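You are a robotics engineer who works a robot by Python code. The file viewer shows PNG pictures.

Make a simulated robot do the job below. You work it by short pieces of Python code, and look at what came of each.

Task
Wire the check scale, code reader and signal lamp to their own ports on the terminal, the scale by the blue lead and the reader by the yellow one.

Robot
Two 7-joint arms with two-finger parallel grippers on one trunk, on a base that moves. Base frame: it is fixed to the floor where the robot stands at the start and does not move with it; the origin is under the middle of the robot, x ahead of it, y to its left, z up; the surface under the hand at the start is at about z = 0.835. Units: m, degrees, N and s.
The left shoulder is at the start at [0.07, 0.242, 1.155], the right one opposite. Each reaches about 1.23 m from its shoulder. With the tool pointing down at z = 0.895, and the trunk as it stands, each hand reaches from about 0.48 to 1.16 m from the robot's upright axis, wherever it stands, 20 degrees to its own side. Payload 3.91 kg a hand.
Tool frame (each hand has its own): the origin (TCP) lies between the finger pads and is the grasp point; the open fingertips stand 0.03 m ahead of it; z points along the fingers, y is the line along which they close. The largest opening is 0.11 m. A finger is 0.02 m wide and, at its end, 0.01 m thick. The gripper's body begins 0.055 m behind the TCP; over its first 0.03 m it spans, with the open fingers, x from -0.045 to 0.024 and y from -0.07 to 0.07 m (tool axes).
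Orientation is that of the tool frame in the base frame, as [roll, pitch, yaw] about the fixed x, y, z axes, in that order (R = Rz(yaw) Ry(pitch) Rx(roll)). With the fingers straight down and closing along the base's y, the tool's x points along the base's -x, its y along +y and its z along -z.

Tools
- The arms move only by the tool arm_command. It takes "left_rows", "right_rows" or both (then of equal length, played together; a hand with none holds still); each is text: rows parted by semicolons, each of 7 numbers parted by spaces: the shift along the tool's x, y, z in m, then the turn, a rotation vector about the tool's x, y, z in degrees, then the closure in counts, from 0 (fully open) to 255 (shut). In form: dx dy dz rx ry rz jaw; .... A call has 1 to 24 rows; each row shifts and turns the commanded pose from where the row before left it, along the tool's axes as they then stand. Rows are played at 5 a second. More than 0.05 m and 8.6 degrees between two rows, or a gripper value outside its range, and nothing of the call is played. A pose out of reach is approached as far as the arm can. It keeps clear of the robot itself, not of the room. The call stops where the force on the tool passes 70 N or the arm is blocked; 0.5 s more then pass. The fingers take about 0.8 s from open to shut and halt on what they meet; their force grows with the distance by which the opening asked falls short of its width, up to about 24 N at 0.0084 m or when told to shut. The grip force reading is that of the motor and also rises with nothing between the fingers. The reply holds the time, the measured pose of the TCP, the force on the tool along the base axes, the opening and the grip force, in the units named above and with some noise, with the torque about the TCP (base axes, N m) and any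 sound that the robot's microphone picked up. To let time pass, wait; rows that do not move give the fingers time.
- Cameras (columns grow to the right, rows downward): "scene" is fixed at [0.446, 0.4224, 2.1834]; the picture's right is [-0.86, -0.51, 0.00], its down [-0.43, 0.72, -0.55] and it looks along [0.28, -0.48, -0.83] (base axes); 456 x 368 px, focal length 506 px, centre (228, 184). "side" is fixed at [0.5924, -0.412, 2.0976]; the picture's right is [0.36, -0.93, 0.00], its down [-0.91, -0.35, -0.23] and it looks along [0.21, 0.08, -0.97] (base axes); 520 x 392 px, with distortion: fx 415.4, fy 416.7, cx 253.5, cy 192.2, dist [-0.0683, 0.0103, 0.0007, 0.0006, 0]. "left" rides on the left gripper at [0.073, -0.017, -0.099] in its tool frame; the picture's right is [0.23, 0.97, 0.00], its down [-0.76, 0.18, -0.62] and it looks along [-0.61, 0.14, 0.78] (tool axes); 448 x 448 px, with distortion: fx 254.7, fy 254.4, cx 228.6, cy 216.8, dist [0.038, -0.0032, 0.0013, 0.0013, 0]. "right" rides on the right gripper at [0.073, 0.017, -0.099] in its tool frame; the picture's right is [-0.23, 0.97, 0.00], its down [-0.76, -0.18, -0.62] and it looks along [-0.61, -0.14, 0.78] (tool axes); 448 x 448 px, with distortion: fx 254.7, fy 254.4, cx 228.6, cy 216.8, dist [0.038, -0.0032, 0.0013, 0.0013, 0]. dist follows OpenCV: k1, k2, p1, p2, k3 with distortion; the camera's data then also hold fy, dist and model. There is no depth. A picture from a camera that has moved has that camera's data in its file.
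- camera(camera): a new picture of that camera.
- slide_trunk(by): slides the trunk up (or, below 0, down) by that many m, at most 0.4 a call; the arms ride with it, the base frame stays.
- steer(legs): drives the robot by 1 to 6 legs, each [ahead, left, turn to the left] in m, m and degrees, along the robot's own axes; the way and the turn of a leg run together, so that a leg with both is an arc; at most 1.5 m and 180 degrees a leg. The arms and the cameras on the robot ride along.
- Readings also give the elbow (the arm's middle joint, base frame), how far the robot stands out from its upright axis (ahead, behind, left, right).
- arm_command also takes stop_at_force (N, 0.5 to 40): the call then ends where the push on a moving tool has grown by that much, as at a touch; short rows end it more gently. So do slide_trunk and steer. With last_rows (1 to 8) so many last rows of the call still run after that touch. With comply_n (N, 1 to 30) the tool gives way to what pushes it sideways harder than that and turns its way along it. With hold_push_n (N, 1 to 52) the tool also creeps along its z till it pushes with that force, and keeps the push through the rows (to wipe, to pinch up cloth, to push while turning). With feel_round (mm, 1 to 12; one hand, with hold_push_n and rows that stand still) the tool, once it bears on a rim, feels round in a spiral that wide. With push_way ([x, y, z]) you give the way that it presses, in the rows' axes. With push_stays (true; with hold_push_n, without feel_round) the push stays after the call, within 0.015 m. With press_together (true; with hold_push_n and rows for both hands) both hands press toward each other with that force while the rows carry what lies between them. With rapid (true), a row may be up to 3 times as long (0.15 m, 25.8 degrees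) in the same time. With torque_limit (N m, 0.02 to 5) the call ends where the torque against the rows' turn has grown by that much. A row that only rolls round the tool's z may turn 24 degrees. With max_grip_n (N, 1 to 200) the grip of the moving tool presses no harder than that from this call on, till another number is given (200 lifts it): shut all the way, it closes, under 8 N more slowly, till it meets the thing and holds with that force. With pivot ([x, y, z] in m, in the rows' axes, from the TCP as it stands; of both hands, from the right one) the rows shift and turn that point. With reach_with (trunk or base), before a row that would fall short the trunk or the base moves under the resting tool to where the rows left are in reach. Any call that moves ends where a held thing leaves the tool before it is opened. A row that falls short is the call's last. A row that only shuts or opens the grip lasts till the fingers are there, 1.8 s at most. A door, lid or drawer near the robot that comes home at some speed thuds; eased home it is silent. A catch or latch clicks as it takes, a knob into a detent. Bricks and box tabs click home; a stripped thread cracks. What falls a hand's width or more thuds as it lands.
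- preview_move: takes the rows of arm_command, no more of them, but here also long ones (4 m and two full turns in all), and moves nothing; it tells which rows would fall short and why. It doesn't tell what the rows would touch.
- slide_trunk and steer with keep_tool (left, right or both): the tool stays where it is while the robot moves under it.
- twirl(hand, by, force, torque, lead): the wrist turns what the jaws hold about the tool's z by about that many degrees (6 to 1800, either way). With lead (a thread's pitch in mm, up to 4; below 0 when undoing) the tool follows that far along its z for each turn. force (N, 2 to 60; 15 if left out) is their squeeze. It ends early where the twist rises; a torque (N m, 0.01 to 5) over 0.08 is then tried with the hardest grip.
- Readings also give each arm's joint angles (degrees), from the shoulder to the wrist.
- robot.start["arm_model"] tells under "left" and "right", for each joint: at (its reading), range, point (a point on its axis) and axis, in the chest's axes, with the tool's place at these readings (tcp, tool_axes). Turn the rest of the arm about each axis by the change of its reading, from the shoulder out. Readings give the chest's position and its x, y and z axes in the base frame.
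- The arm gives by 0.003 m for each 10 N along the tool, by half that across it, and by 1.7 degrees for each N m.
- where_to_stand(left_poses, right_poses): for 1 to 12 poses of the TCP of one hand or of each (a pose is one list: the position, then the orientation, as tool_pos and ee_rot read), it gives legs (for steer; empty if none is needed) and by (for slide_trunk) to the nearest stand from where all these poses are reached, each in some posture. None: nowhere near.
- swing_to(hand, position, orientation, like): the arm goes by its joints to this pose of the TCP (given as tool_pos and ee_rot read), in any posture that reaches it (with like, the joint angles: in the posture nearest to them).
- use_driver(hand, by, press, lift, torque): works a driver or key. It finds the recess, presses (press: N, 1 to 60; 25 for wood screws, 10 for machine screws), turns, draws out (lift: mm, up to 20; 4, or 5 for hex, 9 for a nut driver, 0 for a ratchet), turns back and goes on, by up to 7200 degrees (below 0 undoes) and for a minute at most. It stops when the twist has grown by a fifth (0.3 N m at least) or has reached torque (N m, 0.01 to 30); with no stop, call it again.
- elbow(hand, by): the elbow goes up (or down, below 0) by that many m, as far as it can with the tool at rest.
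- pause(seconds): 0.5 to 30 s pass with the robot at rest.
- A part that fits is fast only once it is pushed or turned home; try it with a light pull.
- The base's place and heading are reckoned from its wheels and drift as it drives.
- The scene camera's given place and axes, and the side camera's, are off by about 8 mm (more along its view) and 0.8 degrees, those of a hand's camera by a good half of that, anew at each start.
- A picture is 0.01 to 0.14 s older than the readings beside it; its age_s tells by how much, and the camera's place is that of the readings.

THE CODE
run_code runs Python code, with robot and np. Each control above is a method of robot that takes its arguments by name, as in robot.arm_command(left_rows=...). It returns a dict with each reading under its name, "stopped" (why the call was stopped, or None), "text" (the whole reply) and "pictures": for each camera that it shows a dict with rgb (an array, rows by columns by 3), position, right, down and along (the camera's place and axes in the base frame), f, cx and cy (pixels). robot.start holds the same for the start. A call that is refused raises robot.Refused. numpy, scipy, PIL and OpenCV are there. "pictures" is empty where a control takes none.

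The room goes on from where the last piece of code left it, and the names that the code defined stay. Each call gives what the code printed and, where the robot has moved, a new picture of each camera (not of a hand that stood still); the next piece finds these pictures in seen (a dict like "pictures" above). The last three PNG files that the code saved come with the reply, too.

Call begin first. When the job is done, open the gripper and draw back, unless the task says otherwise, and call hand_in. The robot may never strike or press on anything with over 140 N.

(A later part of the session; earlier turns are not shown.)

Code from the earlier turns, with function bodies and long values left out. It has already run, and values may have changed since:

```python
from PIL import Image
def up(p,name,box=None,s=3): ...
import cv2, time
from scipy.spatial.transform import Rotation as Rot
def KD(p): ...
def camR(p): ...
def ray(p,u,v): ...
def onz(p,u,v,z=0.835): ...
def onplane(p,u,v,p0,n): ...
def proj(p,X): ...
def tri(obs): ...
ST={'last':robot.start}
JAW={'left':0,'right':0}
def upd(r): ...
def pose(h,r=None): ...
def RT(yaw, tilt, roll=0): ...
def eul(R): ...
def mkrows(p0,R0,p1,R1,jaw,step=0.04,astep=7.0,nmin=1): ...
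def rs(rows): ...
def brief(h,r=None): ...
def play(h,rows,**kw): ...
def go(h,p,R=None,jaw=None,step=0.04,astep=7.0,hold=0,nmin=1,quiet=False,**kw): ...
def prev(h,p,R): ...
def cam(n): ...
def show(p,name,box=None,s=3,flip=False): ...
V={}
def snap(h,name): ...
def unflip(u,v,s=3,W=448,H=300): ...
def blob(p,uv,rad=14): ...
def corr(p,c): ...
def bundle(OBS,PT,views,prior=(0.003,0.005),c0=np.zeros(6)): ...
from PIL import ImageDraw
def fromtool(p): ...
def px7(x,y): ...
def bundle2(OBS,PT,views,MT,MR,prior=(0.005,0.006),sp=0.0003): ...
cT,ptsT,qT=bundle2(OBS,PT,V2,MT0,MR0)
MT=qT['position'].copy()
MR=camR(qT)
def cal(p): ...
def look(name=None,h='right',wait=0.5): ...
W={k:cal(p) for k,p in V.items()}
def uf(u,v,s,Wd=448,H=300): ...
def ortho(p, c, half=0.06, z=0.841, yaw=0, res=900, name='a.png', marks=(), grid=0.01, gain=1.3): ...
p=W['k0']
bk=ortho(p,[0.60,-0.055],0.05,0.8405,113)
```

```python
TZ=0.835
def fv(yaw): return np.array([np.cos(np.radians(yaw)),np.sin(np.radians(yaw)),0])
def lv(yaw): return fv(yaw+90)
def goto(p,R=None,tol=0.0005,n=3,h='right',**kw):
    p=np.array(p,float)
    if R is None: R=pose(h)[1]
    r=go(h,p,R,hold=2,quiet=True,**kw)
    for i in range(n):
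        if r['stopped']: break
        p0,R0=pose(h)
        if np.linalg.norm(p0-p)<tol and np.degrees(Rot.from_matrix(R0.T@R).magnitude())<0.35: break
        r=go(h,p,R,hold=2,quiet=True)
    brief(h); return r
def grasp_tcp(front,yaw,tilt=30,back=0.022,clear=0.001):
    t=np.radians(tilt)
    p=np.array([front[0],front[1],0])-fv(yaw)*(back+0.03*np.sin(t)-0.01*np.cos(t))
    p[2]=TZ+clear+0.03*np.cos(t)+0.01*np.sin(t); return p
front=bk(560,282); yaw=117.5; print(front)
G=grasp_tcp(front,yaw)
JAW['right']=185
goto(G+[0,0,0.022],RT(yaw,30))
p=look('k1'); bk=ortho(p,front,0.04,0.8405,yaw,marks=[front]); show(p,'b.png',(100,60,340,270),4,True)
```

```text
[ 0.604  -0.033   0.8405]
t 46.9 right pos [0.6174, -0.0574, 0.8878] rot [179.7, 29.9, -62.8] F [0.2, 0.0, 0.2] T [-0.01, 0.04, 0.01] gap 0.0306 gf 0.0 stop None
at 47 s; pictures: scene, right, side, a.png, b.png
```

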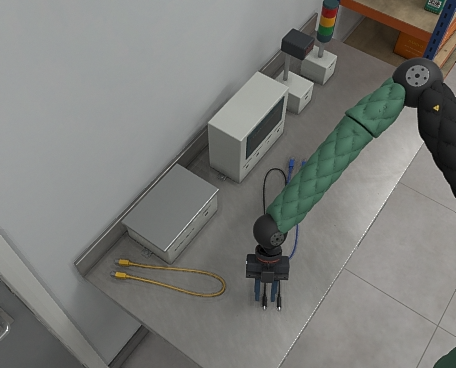

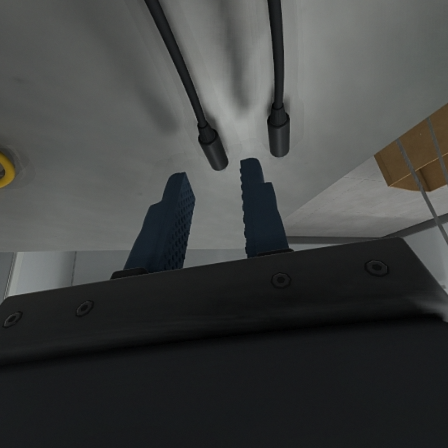

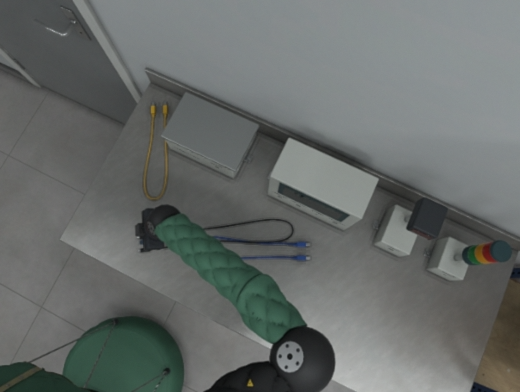

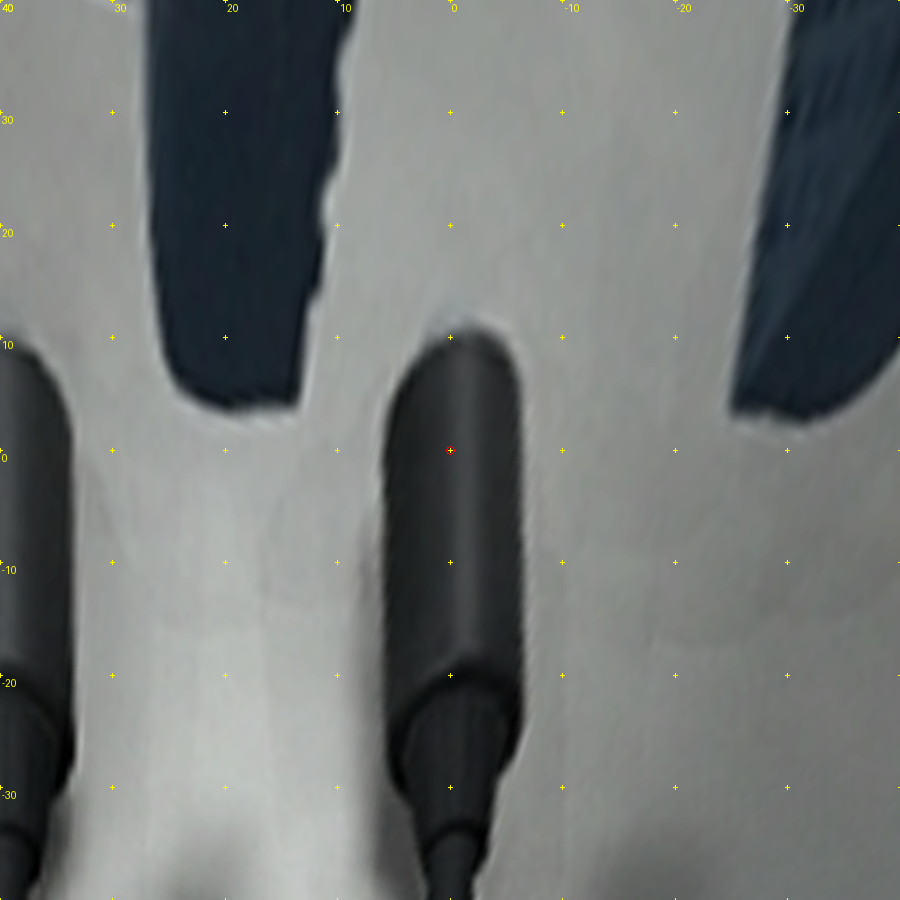

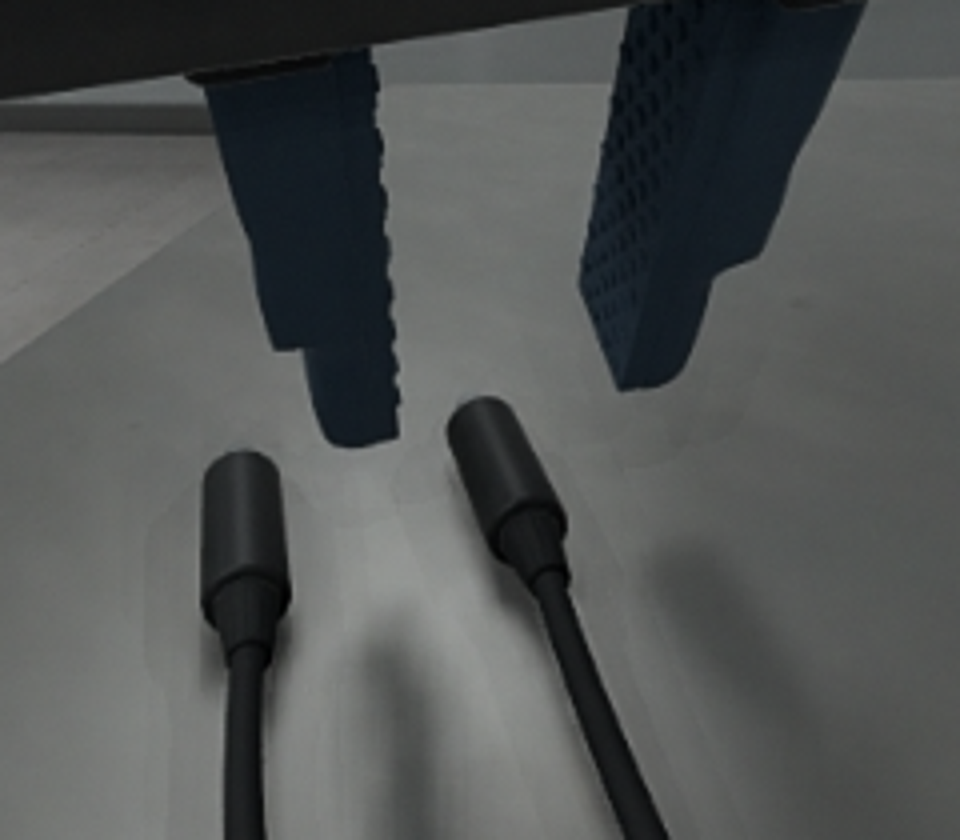

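```python
R=RT(yaw,30); G=grasp_tcp(front+0.002*fv(yaw),yaw)
goto(G+[0,0,0.006],R)
r=go('right',G+[0,0,-0.006],R,step=0.001,stop_at_force=2.5); print(r['text'])
```

```text
t 50.6 right pos [0.6151, -0.0542, 0.8721] rot [180.0, 30.0, -62.6] F [0.0, 0.1, -0.6] T [-0.01, 0.0, -0.02] gap 0.0306 gf 0.0 stop None
t 52.7 right pos [0.6165, -0.0555, 0.8658] rot [180.0, 30.0, -62.6] F [-0.5, -0.2, 0.2] T [-0.02, 0.03, 0.03] gap 0.0305 gf 0.0 stop stopped in row 8 (right hand): the force on the tool changed by as much as was asked; the commanded pose now lies on the row's line, as far along as the tool got
t: 52.7
left_tool_pos: [0.551, 0.4225, 1.2488]
left_ee_rot: [-179.9, 0.0, -180.0]
left_contact_force: [-0.8, -0.2, -0.8]
left_wrist_torque: [0.01, 0.02, 0.0]
left_finger_gap: 0.1098
left_grip_force: 0.0
left_joint angles: [111.9, 74.4, -78.8, 120.8, -67.2, 113.7, -128.2]
left_elbow: [0.2358, 0.7527, 1.2273]
right_tool_pos: [0.6165, -0.0555, 0.8658]
right_ee_rot: [180.0, 30.0, -62.6]
right_contact_force: [-0.5, -0.2, 0.2]
right_wrist_torque: [-0.02, 0.03, 0.03]
right_finger_gap: 0.0305
right_grip_force: 0.0
right_joint angles: [-65.5, 145.9, 45.3, 117.7, 130.2, -36.8, -68.4]
right_elbow: [0.5015, -0.5222, 1.3201]
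right joints allow a turn about the tool's z of: [240.0, -100.0]
trunk travel left (down, up): [-0.6, 0.34]
robot x, y, heading: [0.0002, 0.0006, 0.2]
stands out: [0.73, 0.27, 0.843, 0.617]
chest position: [0.0087, 0.0019, 1.1547]
chest axes: [[1.0, 0.0, -0.008], [0.0, 1.0, -0.0021], [0.008, 0.0021, 1.0]]
stopped in row 8 (right hand): the force on the tool changed by as much as was asked; the commanded pose now lies on the row's line, as far along as the tool got
at 53 s; pictures: scene, right, side
```

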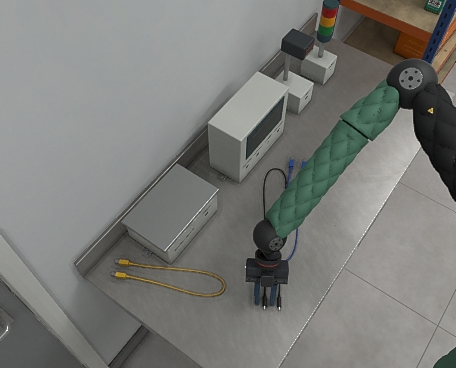

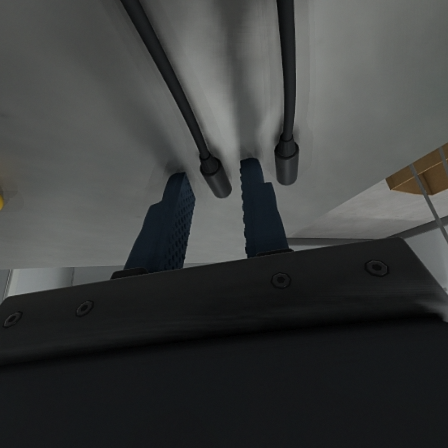

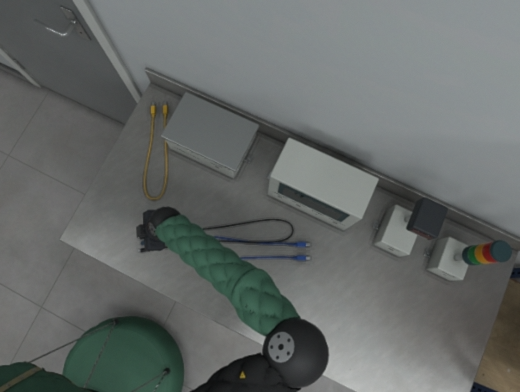

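```python
def jaw(v,n=2,h='right',**kw):
    JAW[h]=v; r=upd(robot.arm_command(**{h+'_rows':'; '.join(['0 0 0 0 0 0 %d'%v]*n)},**kw)); brief(h); return r
def rel(d,h='right',**kw):
    p0,R0=pose(h); return go(h,p0+np.array(d,float),R0,**kw)
rel([0,0,0.0008],hold=1)
jaw(215); jaw(255,3)
rel([0,0,0.05],step=0.015,hold=1)
p=look('k2'); show(p,'b.png',(140,100,300,260),6,True)
```

```text
t 53.4 right pos [0.6165, -0.0564, 0.8663] rot [180.0, 30.0, -62.6] F [-0.4, 0.8, 0.4] T [0.03, -0.03, 0.01] gap 0.0304 gf 0.1 stop None
t 54.4 right pos [0.6165, -0.0561, 0.866] rot [179.8, 29.9, -62.7] F [-0.2, 0.8, -0.3] T [0.0, 0.03, 0.0] gap 0.0175 gf 0.1 stop None
t 55.6 right pos [0.6168, -0.0542, 0.8673] rot [179.7, 29.9, -62.7] F [-0.7, -0.5, 0.7] T [-0.01, 0.03, 0.01] gap 0.0112 gf 24.1 stop None
t 56.8 right pos [0.6169, -0.0551, 0.9163] rot [179.7, 29.9, -62.7] F [0.7, -0.2, 0.7] T [0.02, 0.02, 0.0] gap 0.0112 gf 24.2 stop None
at 57 s; pictures: scene, right, side, b.png
```

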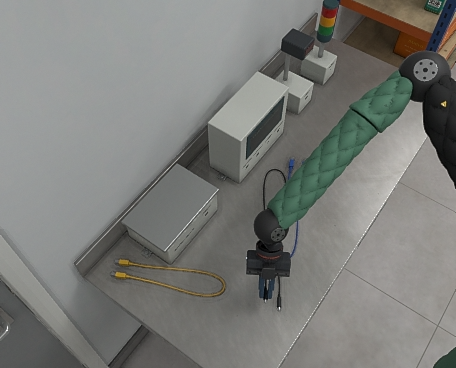

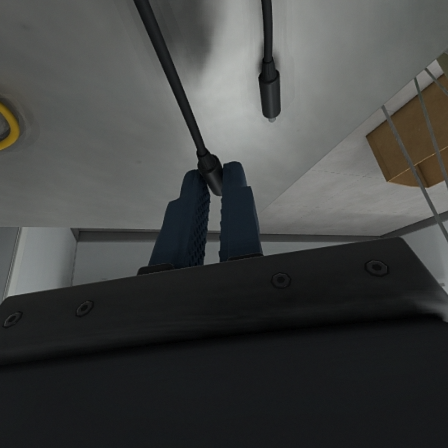

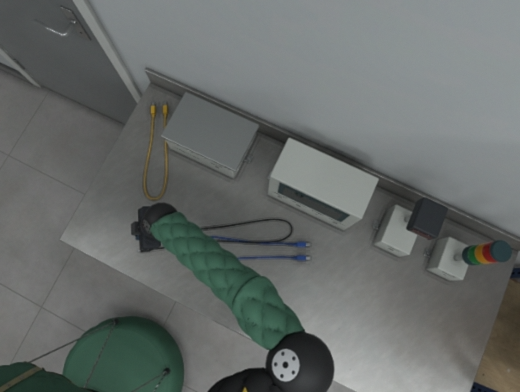

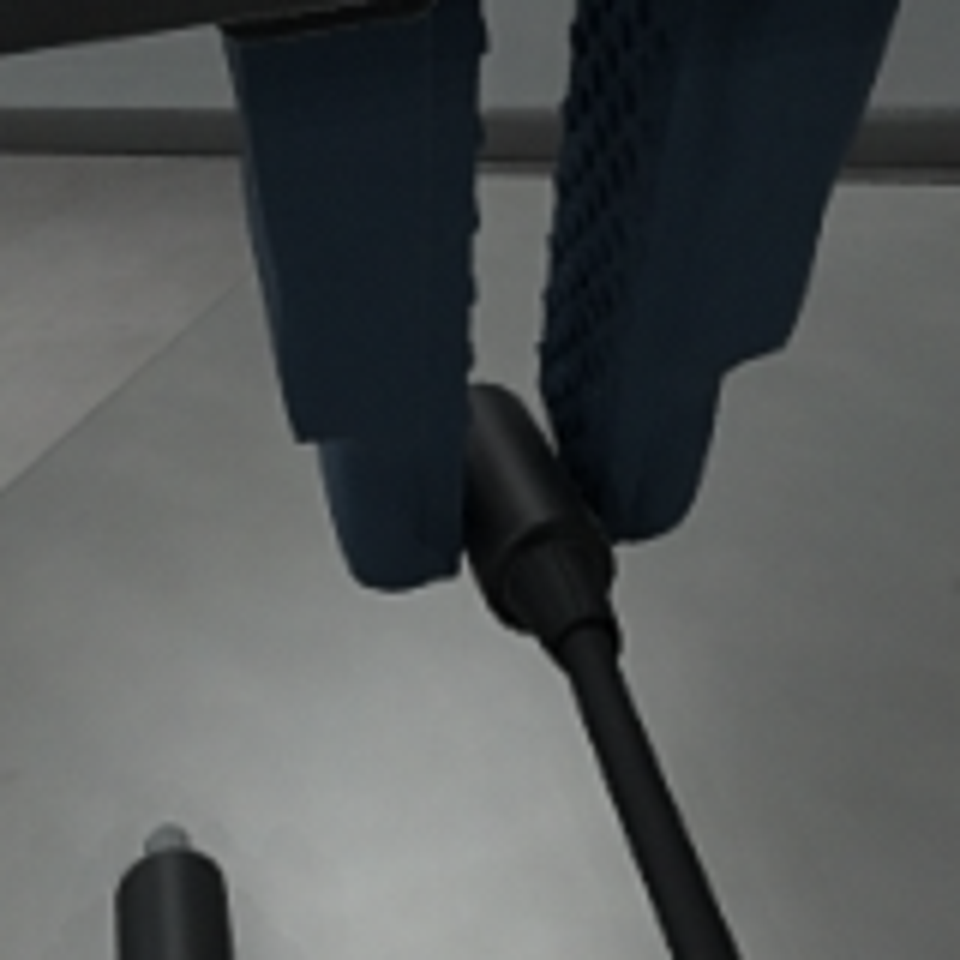

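```python
go('right',[0.68,-0.16,1.04],RT(80,30),step=0.02,astep=5)
go('right',[0.72,-0.33,1.12],RT(10,30),step=0.02,astep=5)
s1=cam('side'); show(s1,'a.png',(60,60,520,392),2.5)
go('right',[0.68,-0.58,1.12],RT(-55,30),step=0.02,astep=5,hold=1)
s1=cam('side'); show(s1,'b.png',(60,60,520,392),2.5)
print(ST['last']['right_joint angles'])
```

```text
t 59.6 right pos [0.6784, -0.1597, 1.0399] rot [-179.9, 30.3, -99.6] F [-0.5, -0.1, -0.6] T [-0.01, 0.03, -0.01] gap 0.0112 gf 24.2 stop None
t 63.2 right pos [0.7186, -0.3295, 1.1201] rot [-179.4, 30.1, -170.2] F [0.3, 0.3, 0.4] T [0.03, -0.02, 0.03] gap 0.0112 gf 24.5 stop None
t 67.2 right pos [0.6814, -0.5805, 1.1186] rot [179.9, 29.6, 125.2] F [0.2, -0.7, -0.1] T [-0.01, -0.03, 0.0] gap 0.0112 gf 24.7 stop None
[-13.0, 130.4, 2.6, 115.0, 89.5, -61.2, 93.7]
at 67 s; pictures: scene, right, side, a.png, b.png
```

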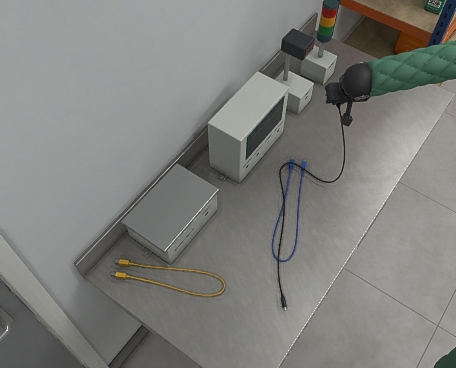

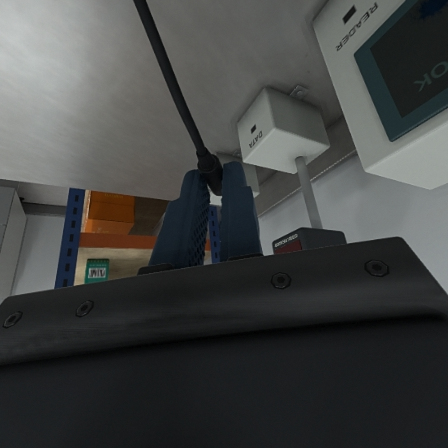

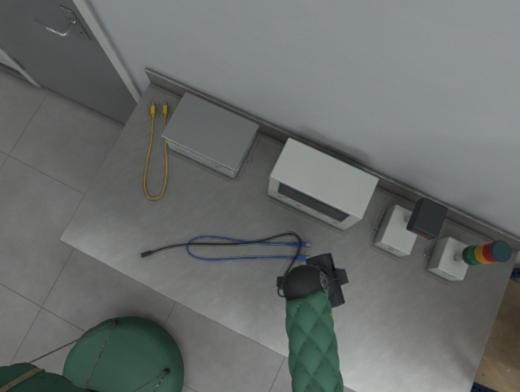

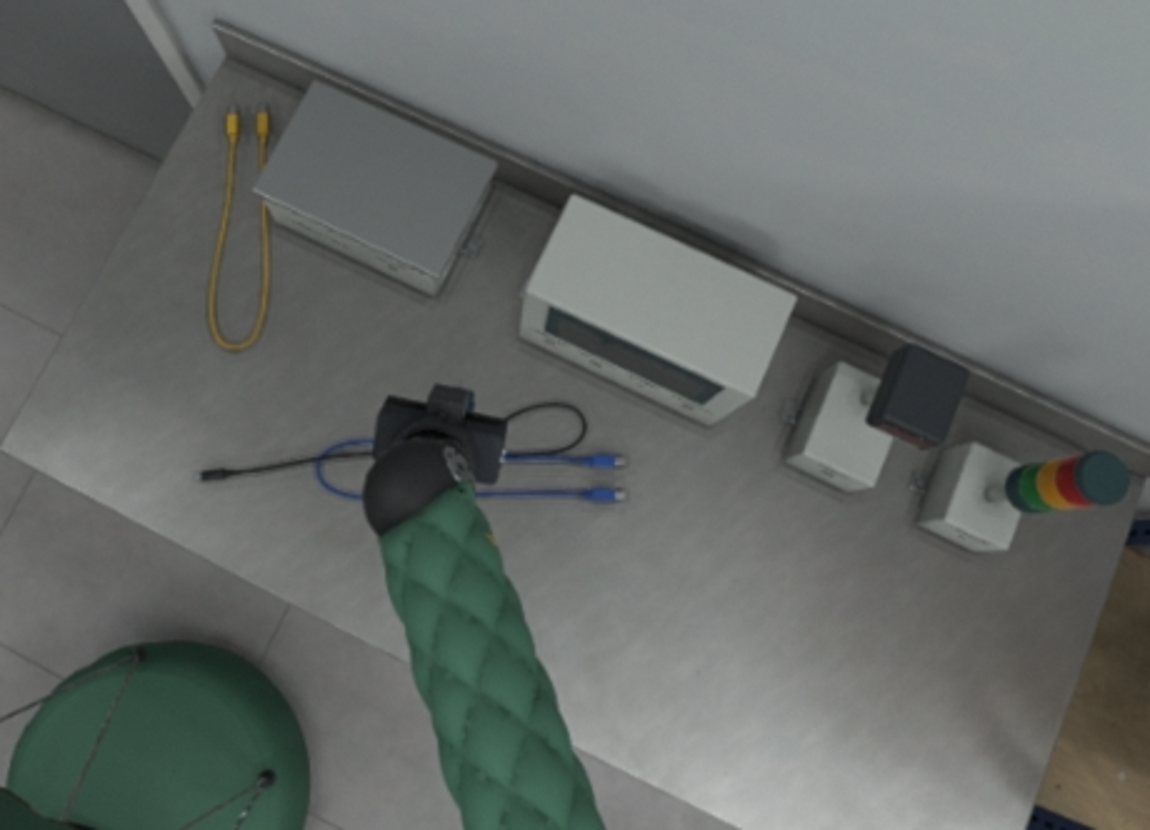

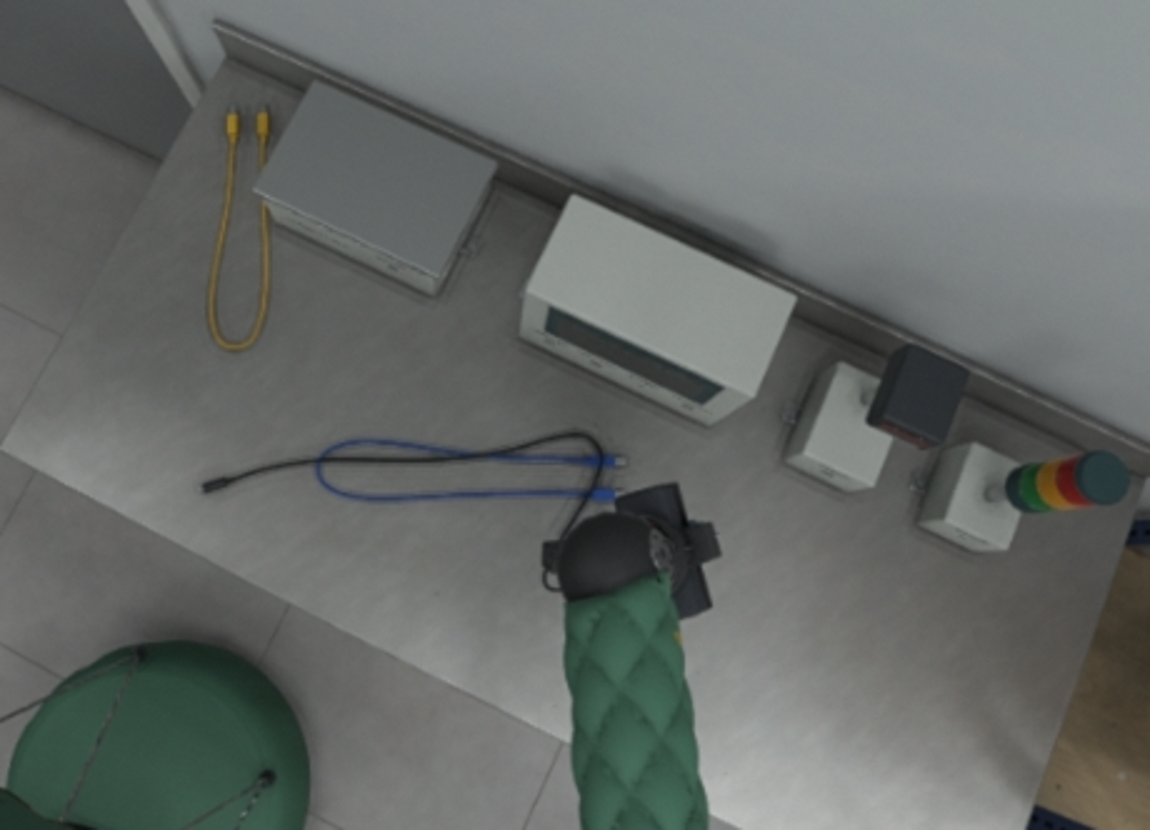

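```python
go('right',[0.62,-0.82,1.10],RT(-65,30),step=0.02,astep=5)
go('right',[0.62,-0.92,0.90],RT(-65,30),step=0.02,astep=5,hold=1)
s1=cam('side'); show(s1,'b.png',(60,60,520,392),2.5)
print(ST['last']['right_joint angles'])
```

```text
t 70.5 right pos [0.6199, -0.8236, 1.0959] rot [179.9, 30.1, 115.0] F [-0.5, -0.7, -0.1] T [-0.01, -0.03, 0.01] gap 0.0112 gf 24.1 stop None
t 74.1 right pos [0.62, -0.9145, 0.9024] rot [179.9, 29.9, 114.9] F [0.2, 0.3, 0.1] T [0.03, -0.02, 0.01] gap 0.0112 gf 24.0 stop None
[-11.4, 108.8, -18.6, 92.1, 75.3, -49.6, 81.1]
at 74 s; pictures: scene, right, side, b.png
```

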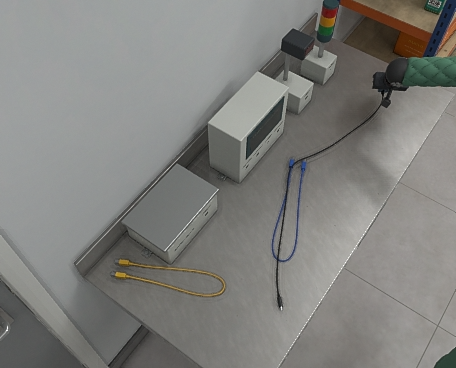

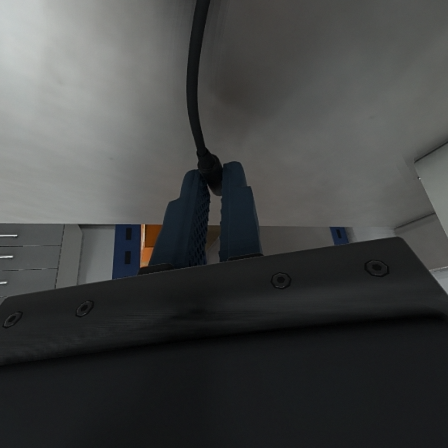

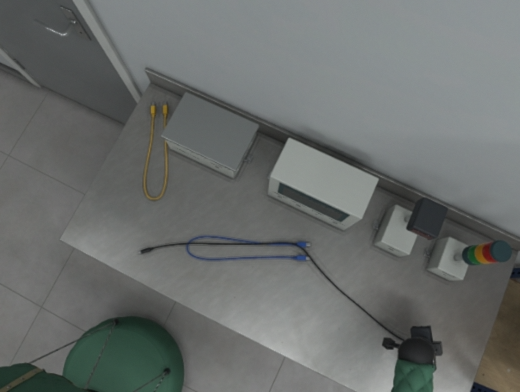

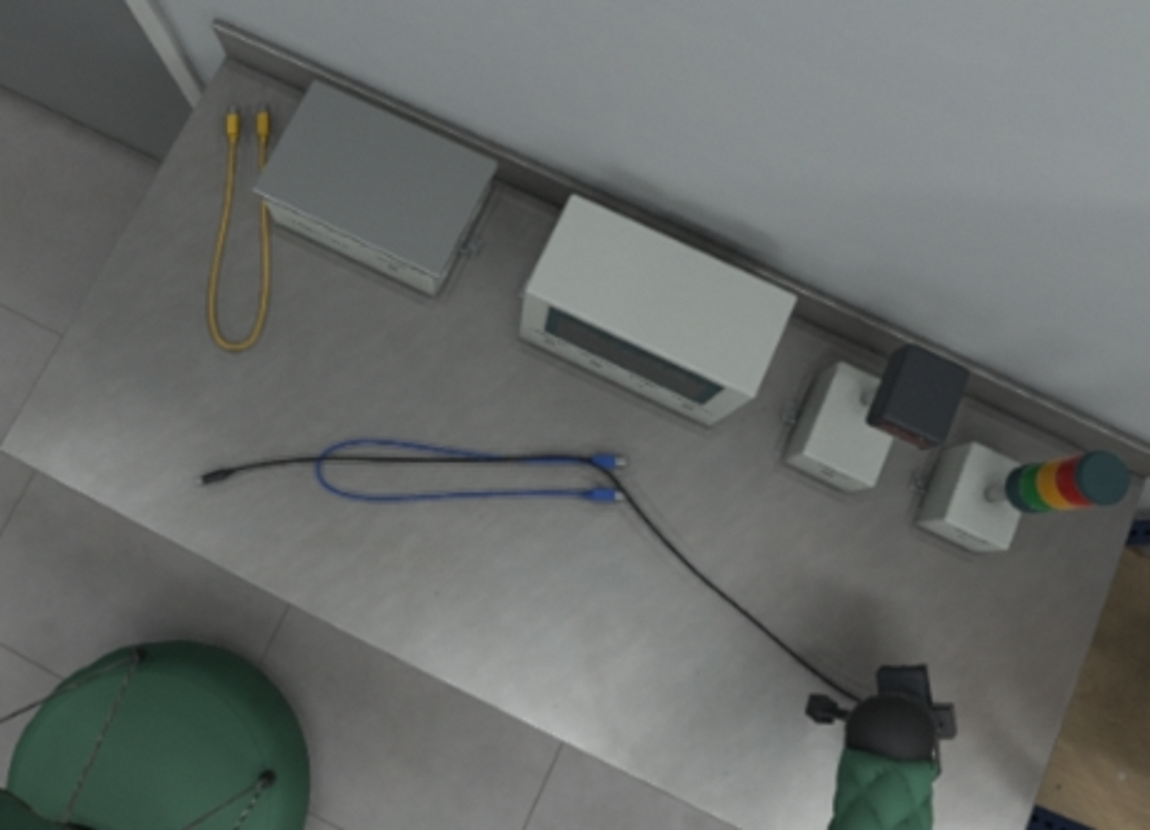

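```python
go('right',[0.63,-0.93,0.875],RT(-75,30),step=0.01,hold=1)
r=rel([0,0,-0.008],step=0.002,stop_at_force=3)
jaw(185,3)
rel([0,0,0.06],step=0.02)
p=look(); show(p,'b.png',(0,0,448,300),2,True)
go('right',[0.66,-0.6,1.02],RT(0,25))
go('right',[0.66,-0.25,1.02],RT(70,25))
goto([0.59,-0.11,0.93],RT(125,30))
print(ST['last']['right_joint angles'])
p=look('k3'); bk=ortho(p,[0.575,-0.06],0.05,0.8405,125)
```

```text
t 75.5 right pos [0.6285, -0.9309, 0.8758] rot [-179.9, 29.7, 105.2] F [0.4, 0.5, 0.4] T [-0.01, -0.02, 0.02] gap 0.0112 gf 23.8 stop None
t 76.9 right pos [0.6288, -0.9309, 0.8677] rot [-179.8, 29.7, 105.3] F [-0.1, -1.5, 1.1] T [-0.01, 0.01, -0.02] gap 0.0112 gf 24.2 stop None
t 77.9 right pos [0.6303, -0.9295, 0.8666] rot [-179.9, 29.7, 104.9] F [-0.4, 0.3, -0.1] T [-0.02, -0.01, 0.02] gap 0.03 gf 0.0 stop None
t 79.2 right pos [0.6295, -0.9306, 0.9255] rot [-179.9, 29.7, 104.9] F [-0.3, -0.6, 0.3] T [-0.02, 0.01, 0.04] gap 0.03 gf 0.0 stop None
t 82.8 right pos [0.6579, -0.5977, 1.0177] rot [-179.7, 25.0, -179.7] F [0.1, 0.0, 0.8] T [-0.01, -0.03, -0.03] gap 0.03 gf 0.0 stop None
t 85.9 right pos [0.6635, -0.2529, 1.023] rot [179.9, 25.1, -110.1] F [-0.6, 0.2, 0.0] T [0.0, 0.0, 0.01] gap 0.03 gf 0.0 stop None
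t 91.0 right pos [0.5913, -0.1088, 0.9296] rot [-180.0, 30.0, -54.7] F [-0.2, -1.1, -0.1] T [-0.02, -0.02, 0.01] gap 0.03 gf 0.0 stop None
[-62.1, 136.9, 49.1, 121.6, 130.2, -49.2, -75.1]
at 92 s; pictures: scene, right, side, b.png, a.png
```

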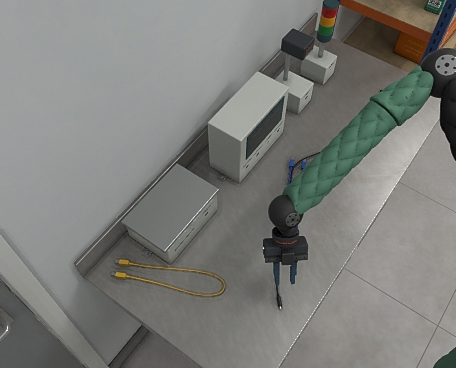

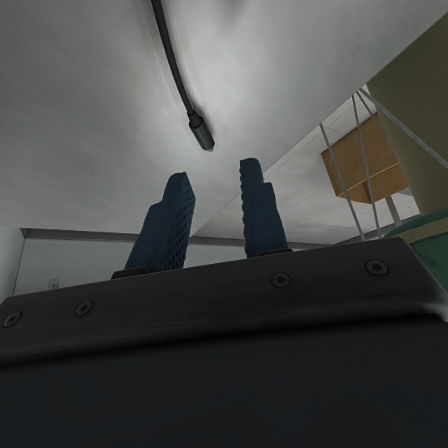

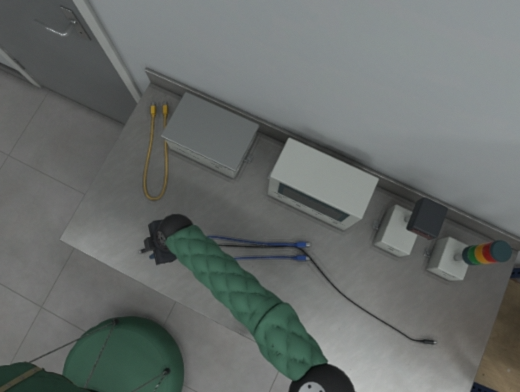

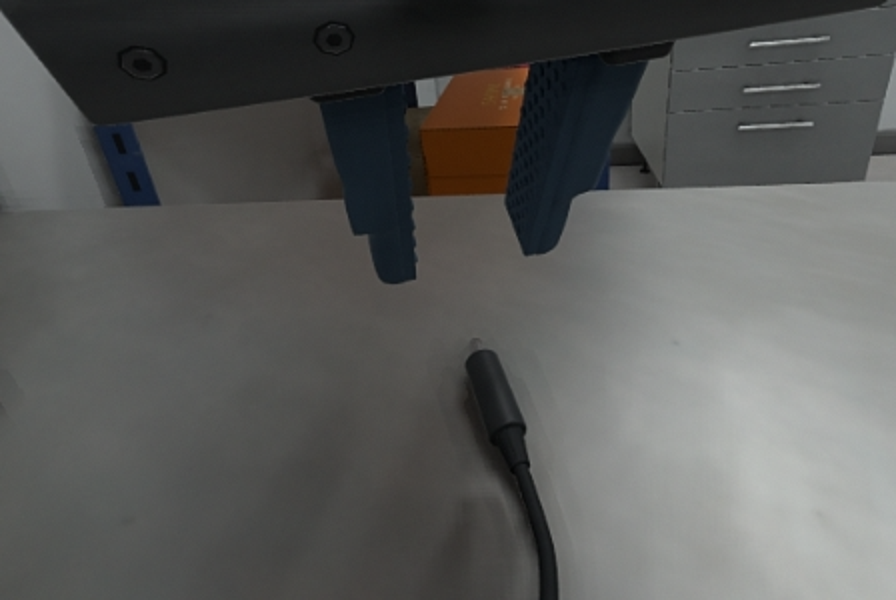

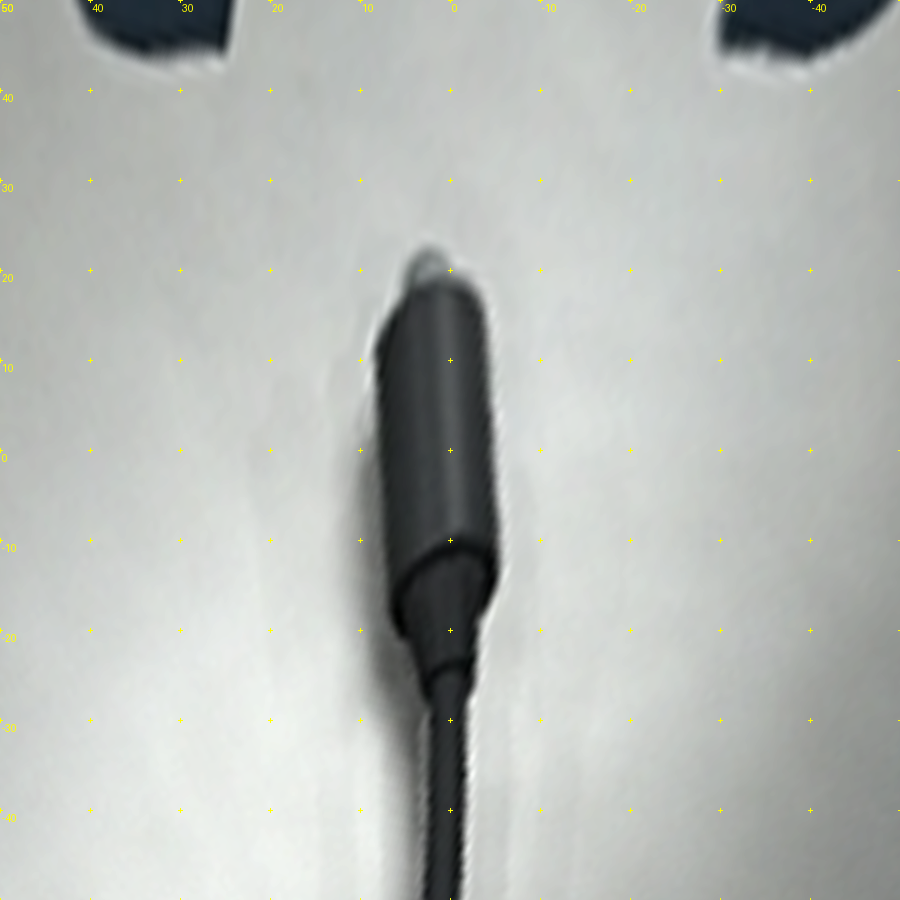

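```python
def fy(bk,fr,ba):
    a=bk(*fr); b=bk(*ba); d=a-b; return a,np.degrees(np.arctan2(d[1],d[0])),np.linalg.norm(d)
def pick(front,yaw,tilt=30,back=0.022,op=185,pre=215,lift=0.04):
    R=RT(yaw,tilt); G=grasp_tcp(front,yaw,tilt,back)
    JAW['right']=op
    goto(G+[0,0,0.02],R,n=1)
    goto(G+[0,0,0.005],R,step=0.008,tol=0.0007)
    r=go('right',G+[0,0,-0.005],R,step=0.001,stop_at_force=2.5)
    z=pose('right')[0][2]
    if not r['stopped'] or abs(z-(G[2]-0.001))>0.003:
        print('unexpected touch height',z); return False
    go('right',[G[0],G[1],z+0.0008],R,hold=1)
    jaw(pre); jaw(255,3)
    ST['grasp']=pose('right')
    rel([0,0,lift],step=0.012,hold=1)
    return True
front,yaw,L=fy(bk,(430,325),(445,592)); print(front,yaw,L)
pick(front,yaw)
p=look('k4'); show(p,'b.png',(140,100,300,260),5,True)
```

```text
[ 0.5652 -0.0499  0.8405] 128.21548399174833 0.02971344626408878
t 93.4 right pos [0.5825, -0.0697, 0.8852] rot [-180.0, 29.9, -51.4] F [-0.7, 0.2, 0.0] T [-0.01, -0.01, 0.03] gap 0.03 gf 0.1 stop None
t 96.9 right pos [0.5831, -0.0713, 0.8738] rot [179.8, 30.0, -52.1] F [-0.2, -0.6, -0.5] T [-0.01, 0.01, -0.03] gap 0.03 gf 0.0 stop None
t 99.3 right pos [0.5815, -0.0727, 0.8647] rot [-179.9, 30.0, -52.1] F [-0.8, -0.5, 0.5] T [0.0, 0.02, 0.05] gap 0.0303 gf 0.6 stop stopped in row 9 (right hand): the force on the tool changed by as much as was asked; the commanded pose now lies on the row's line, as far along as the tool got
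t 99.9 right pos [0.5823, -0.0719, 0.8656] rot [-179.9, 30.1, -51.4] F [0.8, 0.2, 0.6] T [-0.03, 0.02, -0.01] gap 0.0302 gf 0.2 stop None
t 100.9 right pos [0.5825, -0.0717, 0.8656] rot [180.0, 30.1, -51.4] F [0.5, -0.2, 1.2] T [0.03, -0.02, -0.01] gap 0.0173 gf 0.0 stop None
t 101.9 right pos [0.5819, -0.0718, 0.8656] rot [180.0, 30.1, -51.4] F [0.5, -1.1, 1.3] T [0.04, -0.02, 0.02] gap 0.011 gf 23.9 stop None
t 103.4 right pos [0.5811, -0.073, 0.9063] rot [179.8, 30.0, -51.6] F [0.0, -0.2, -0.7] T [0.0, 0.0, 0.01] gap 0.011 gf 24.0 stop None
at 104 s; pictures: scene, right, side, b.png
```

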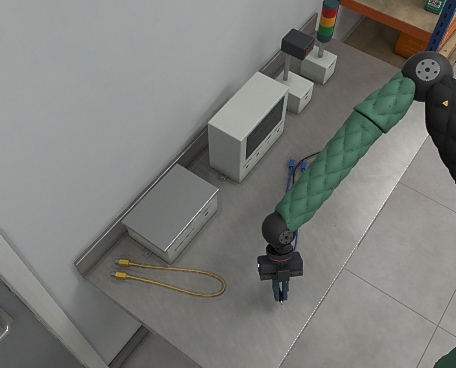

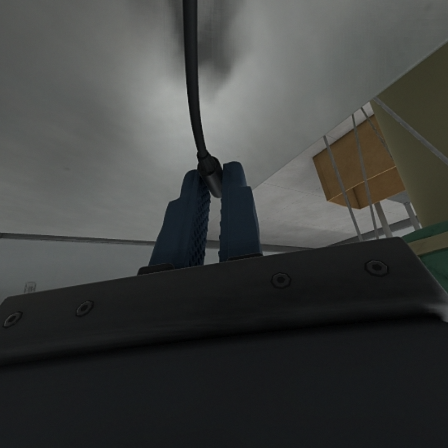

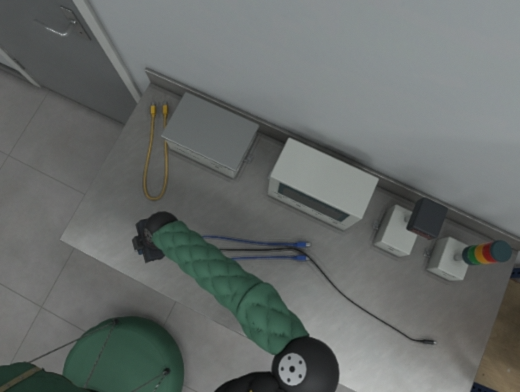

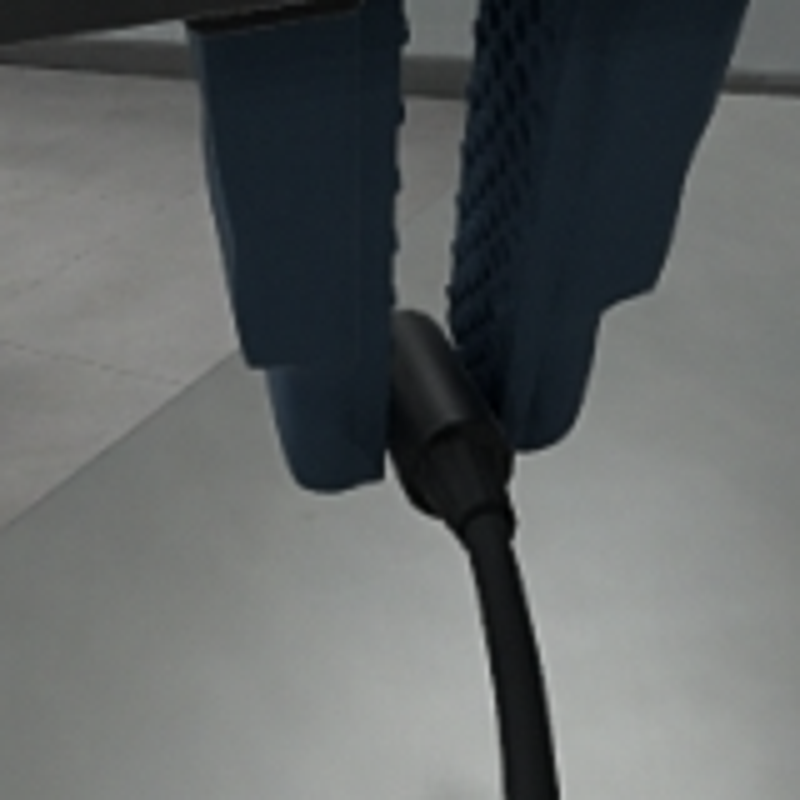

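```python
go('right',[0.64,-0.18,1.06],RT(90,30),step=0.02,astep=5)
go('right',[0.70,-0.38,1.18],RT(15,30),step=0.02,astep=5)
go('right',[0.68,-0.62,1.22],RT(-50,30),step=0.02,astep=5,hold=1)
s1=cam('scene'); show(s1,'a.png',(150,0,456,330),2.5)
go('right',[0.66,-0.88,1.16],RT(-65,30),step=0.02,astep=5,hold=1)
s1=cam('scene'); show(s1,'b.png',(150,0,456,330),2.5)
print(ST['last']['right_joint angles'])
```

```text
t 106.4 right pos [0.6412, -0.1811, 1.0588] rot [-179.9, 30.1, -90.0] F [-0.6, 0.0, 0.0] T [0.0, 0.0, -0.01] gap 0.011 gf 24.4 stop None
t 109.9 right pos [0.7014, -0.3798, 1.1798] rot [179.8, 29.9, -165.3] F [0.2, 0.2, -0.5] T [0.02, -0.01, 0.04] gap 0.011 gf 24.1 stop None
t 113.1 right pos [0.6781, -0.6195, 1.2198] rot [179.9, 30.1, 130.0] F [0.9, 0.9, -0.5] T [-0.03, -0.01, -0.01] gap 0.011 gf 24.0 stop None
t 117.4 right pos [0.66, -0.8802, 1.1587] rot [179.9, 29.7, 115.2] F [0.3, 0.1, -0.1] T [0.0, 0.02, -0.01] gap 0.011 gf 24.2 stop None
[-5.0, 121.9, -11.3, 89.3, 94.5, -61.8, 68.8]
at 118 s; pictures: scene, right, side, a.png, b.png
```

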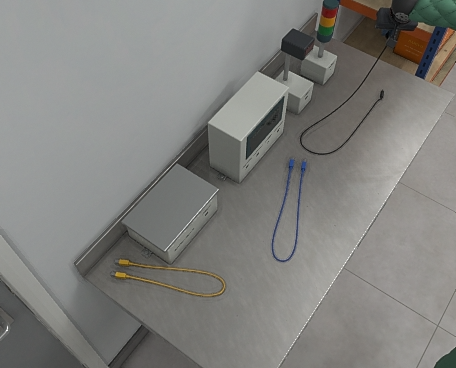

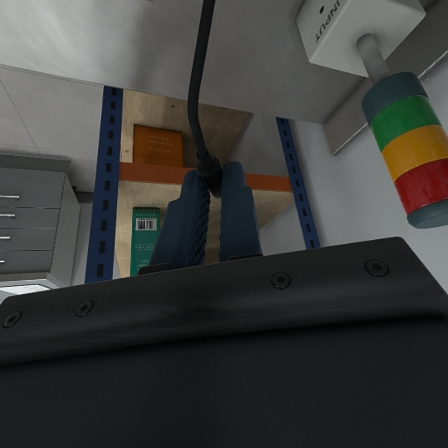

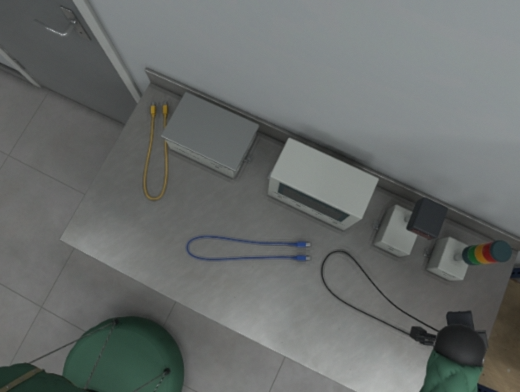

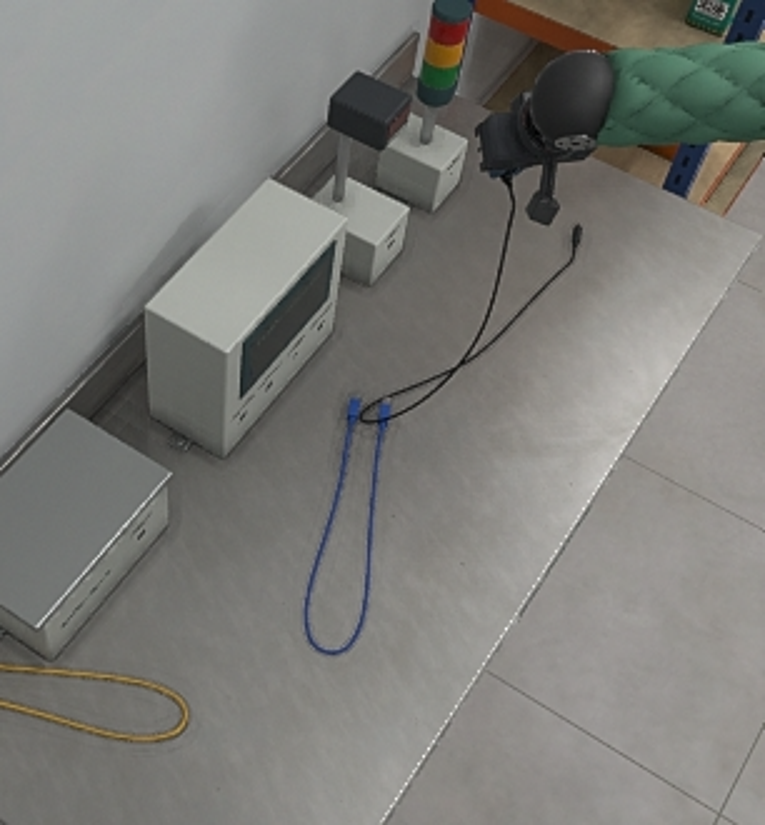

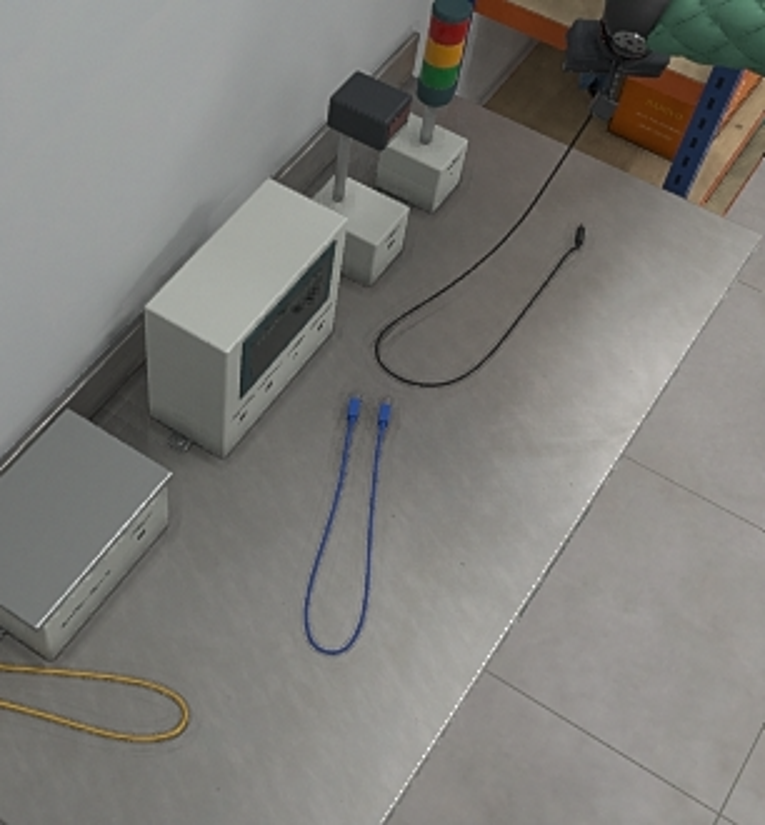

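```python
go('right',[0.69,-0.99,1.0],RT(-75,30),step=0.02,astep=5)
go('right',[0.69,-1.0,0.876],RT(-75,30),step=0.015,hold=1)
r=rel([0,0,-0.009],step=0.002,stop_at_force=3)
jaw(185,3)
rel([0,0,0.08],step=0.02)
go('right',[0.68,-0.7,1.0],RT(-70,30))
goto([0.735,-0.475,0.925],RT(-70,30),n=1)
print(ST['last']['right_joint angles'])
p=look('b0'); bk=ortho(p,[0.745,-0.505],0.05,0.848,-70); show(p,'b.png',(0,0,448,300),2,True)
```

```text
t 120.2 right pos [0.6898, -0.9897, 1.0016] rot [-179.7, 30.1, 105.1] F [-0.9, -0.8, 0.0] T [0.0, 0.02, 0.05] gap 0.011 gf 24.0 stop None
t 122.7 right pos [0.6919, -1.0027, 0.8764] rot [179.6, 30.1, 104.8] F [0.3, 0.7, -0.1] T [-0.02, 0.02, -0.01] gap 0.011 gf 23.9 stop None
t 124.2 right pos [0.6925, -1.0017, 0.8657] rot [179.6, 30.1, 104.8] F [-0.4, 0.1, -0.1] T [-0.02, -0.01, 0.0] gap 0.011 gf 23.7 stop None
t 125.1 right pos [0.6907, -1.0023, 0.8672] rot [179.6, 30.0, 105.0] F [-0.3, -0.2, -0.8] T [0.0, -0.01, 0.01] gap 0.0302 gf 0.0 stop None
t 126.3 right pos [0.6921, -1.0007, 0.9451] rot [179.6, 30.0, 105.0] F [0.8, -0.7, 0.7] T [0.02, -0.03, 0.02] gap 0.0302 gf 0.0 stop None
t 129.1 right pos [0.6814, -0.7005, 1.0021] rot [-179.7, 29.9, 109.6] F [0.2, 0.1, -0.1] T [0.01, 0.0, -0.03] gap 0.0302 gf 0.1 stop None
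t 132.7 right pos [0.736, -0.475, 0.9256] rot [179.6, 30.0, 109.7] F [0.4, -0.2, 0.3] T [0.02, 0.01, 0.05] gap 0.0302 gf 0.0 stop None
[-45.9, 134.6, 21.5, 112.1, 79.0, -65.4, 128.3]
at 133 s; pictures: scene, right, side, a.png, b.png
```

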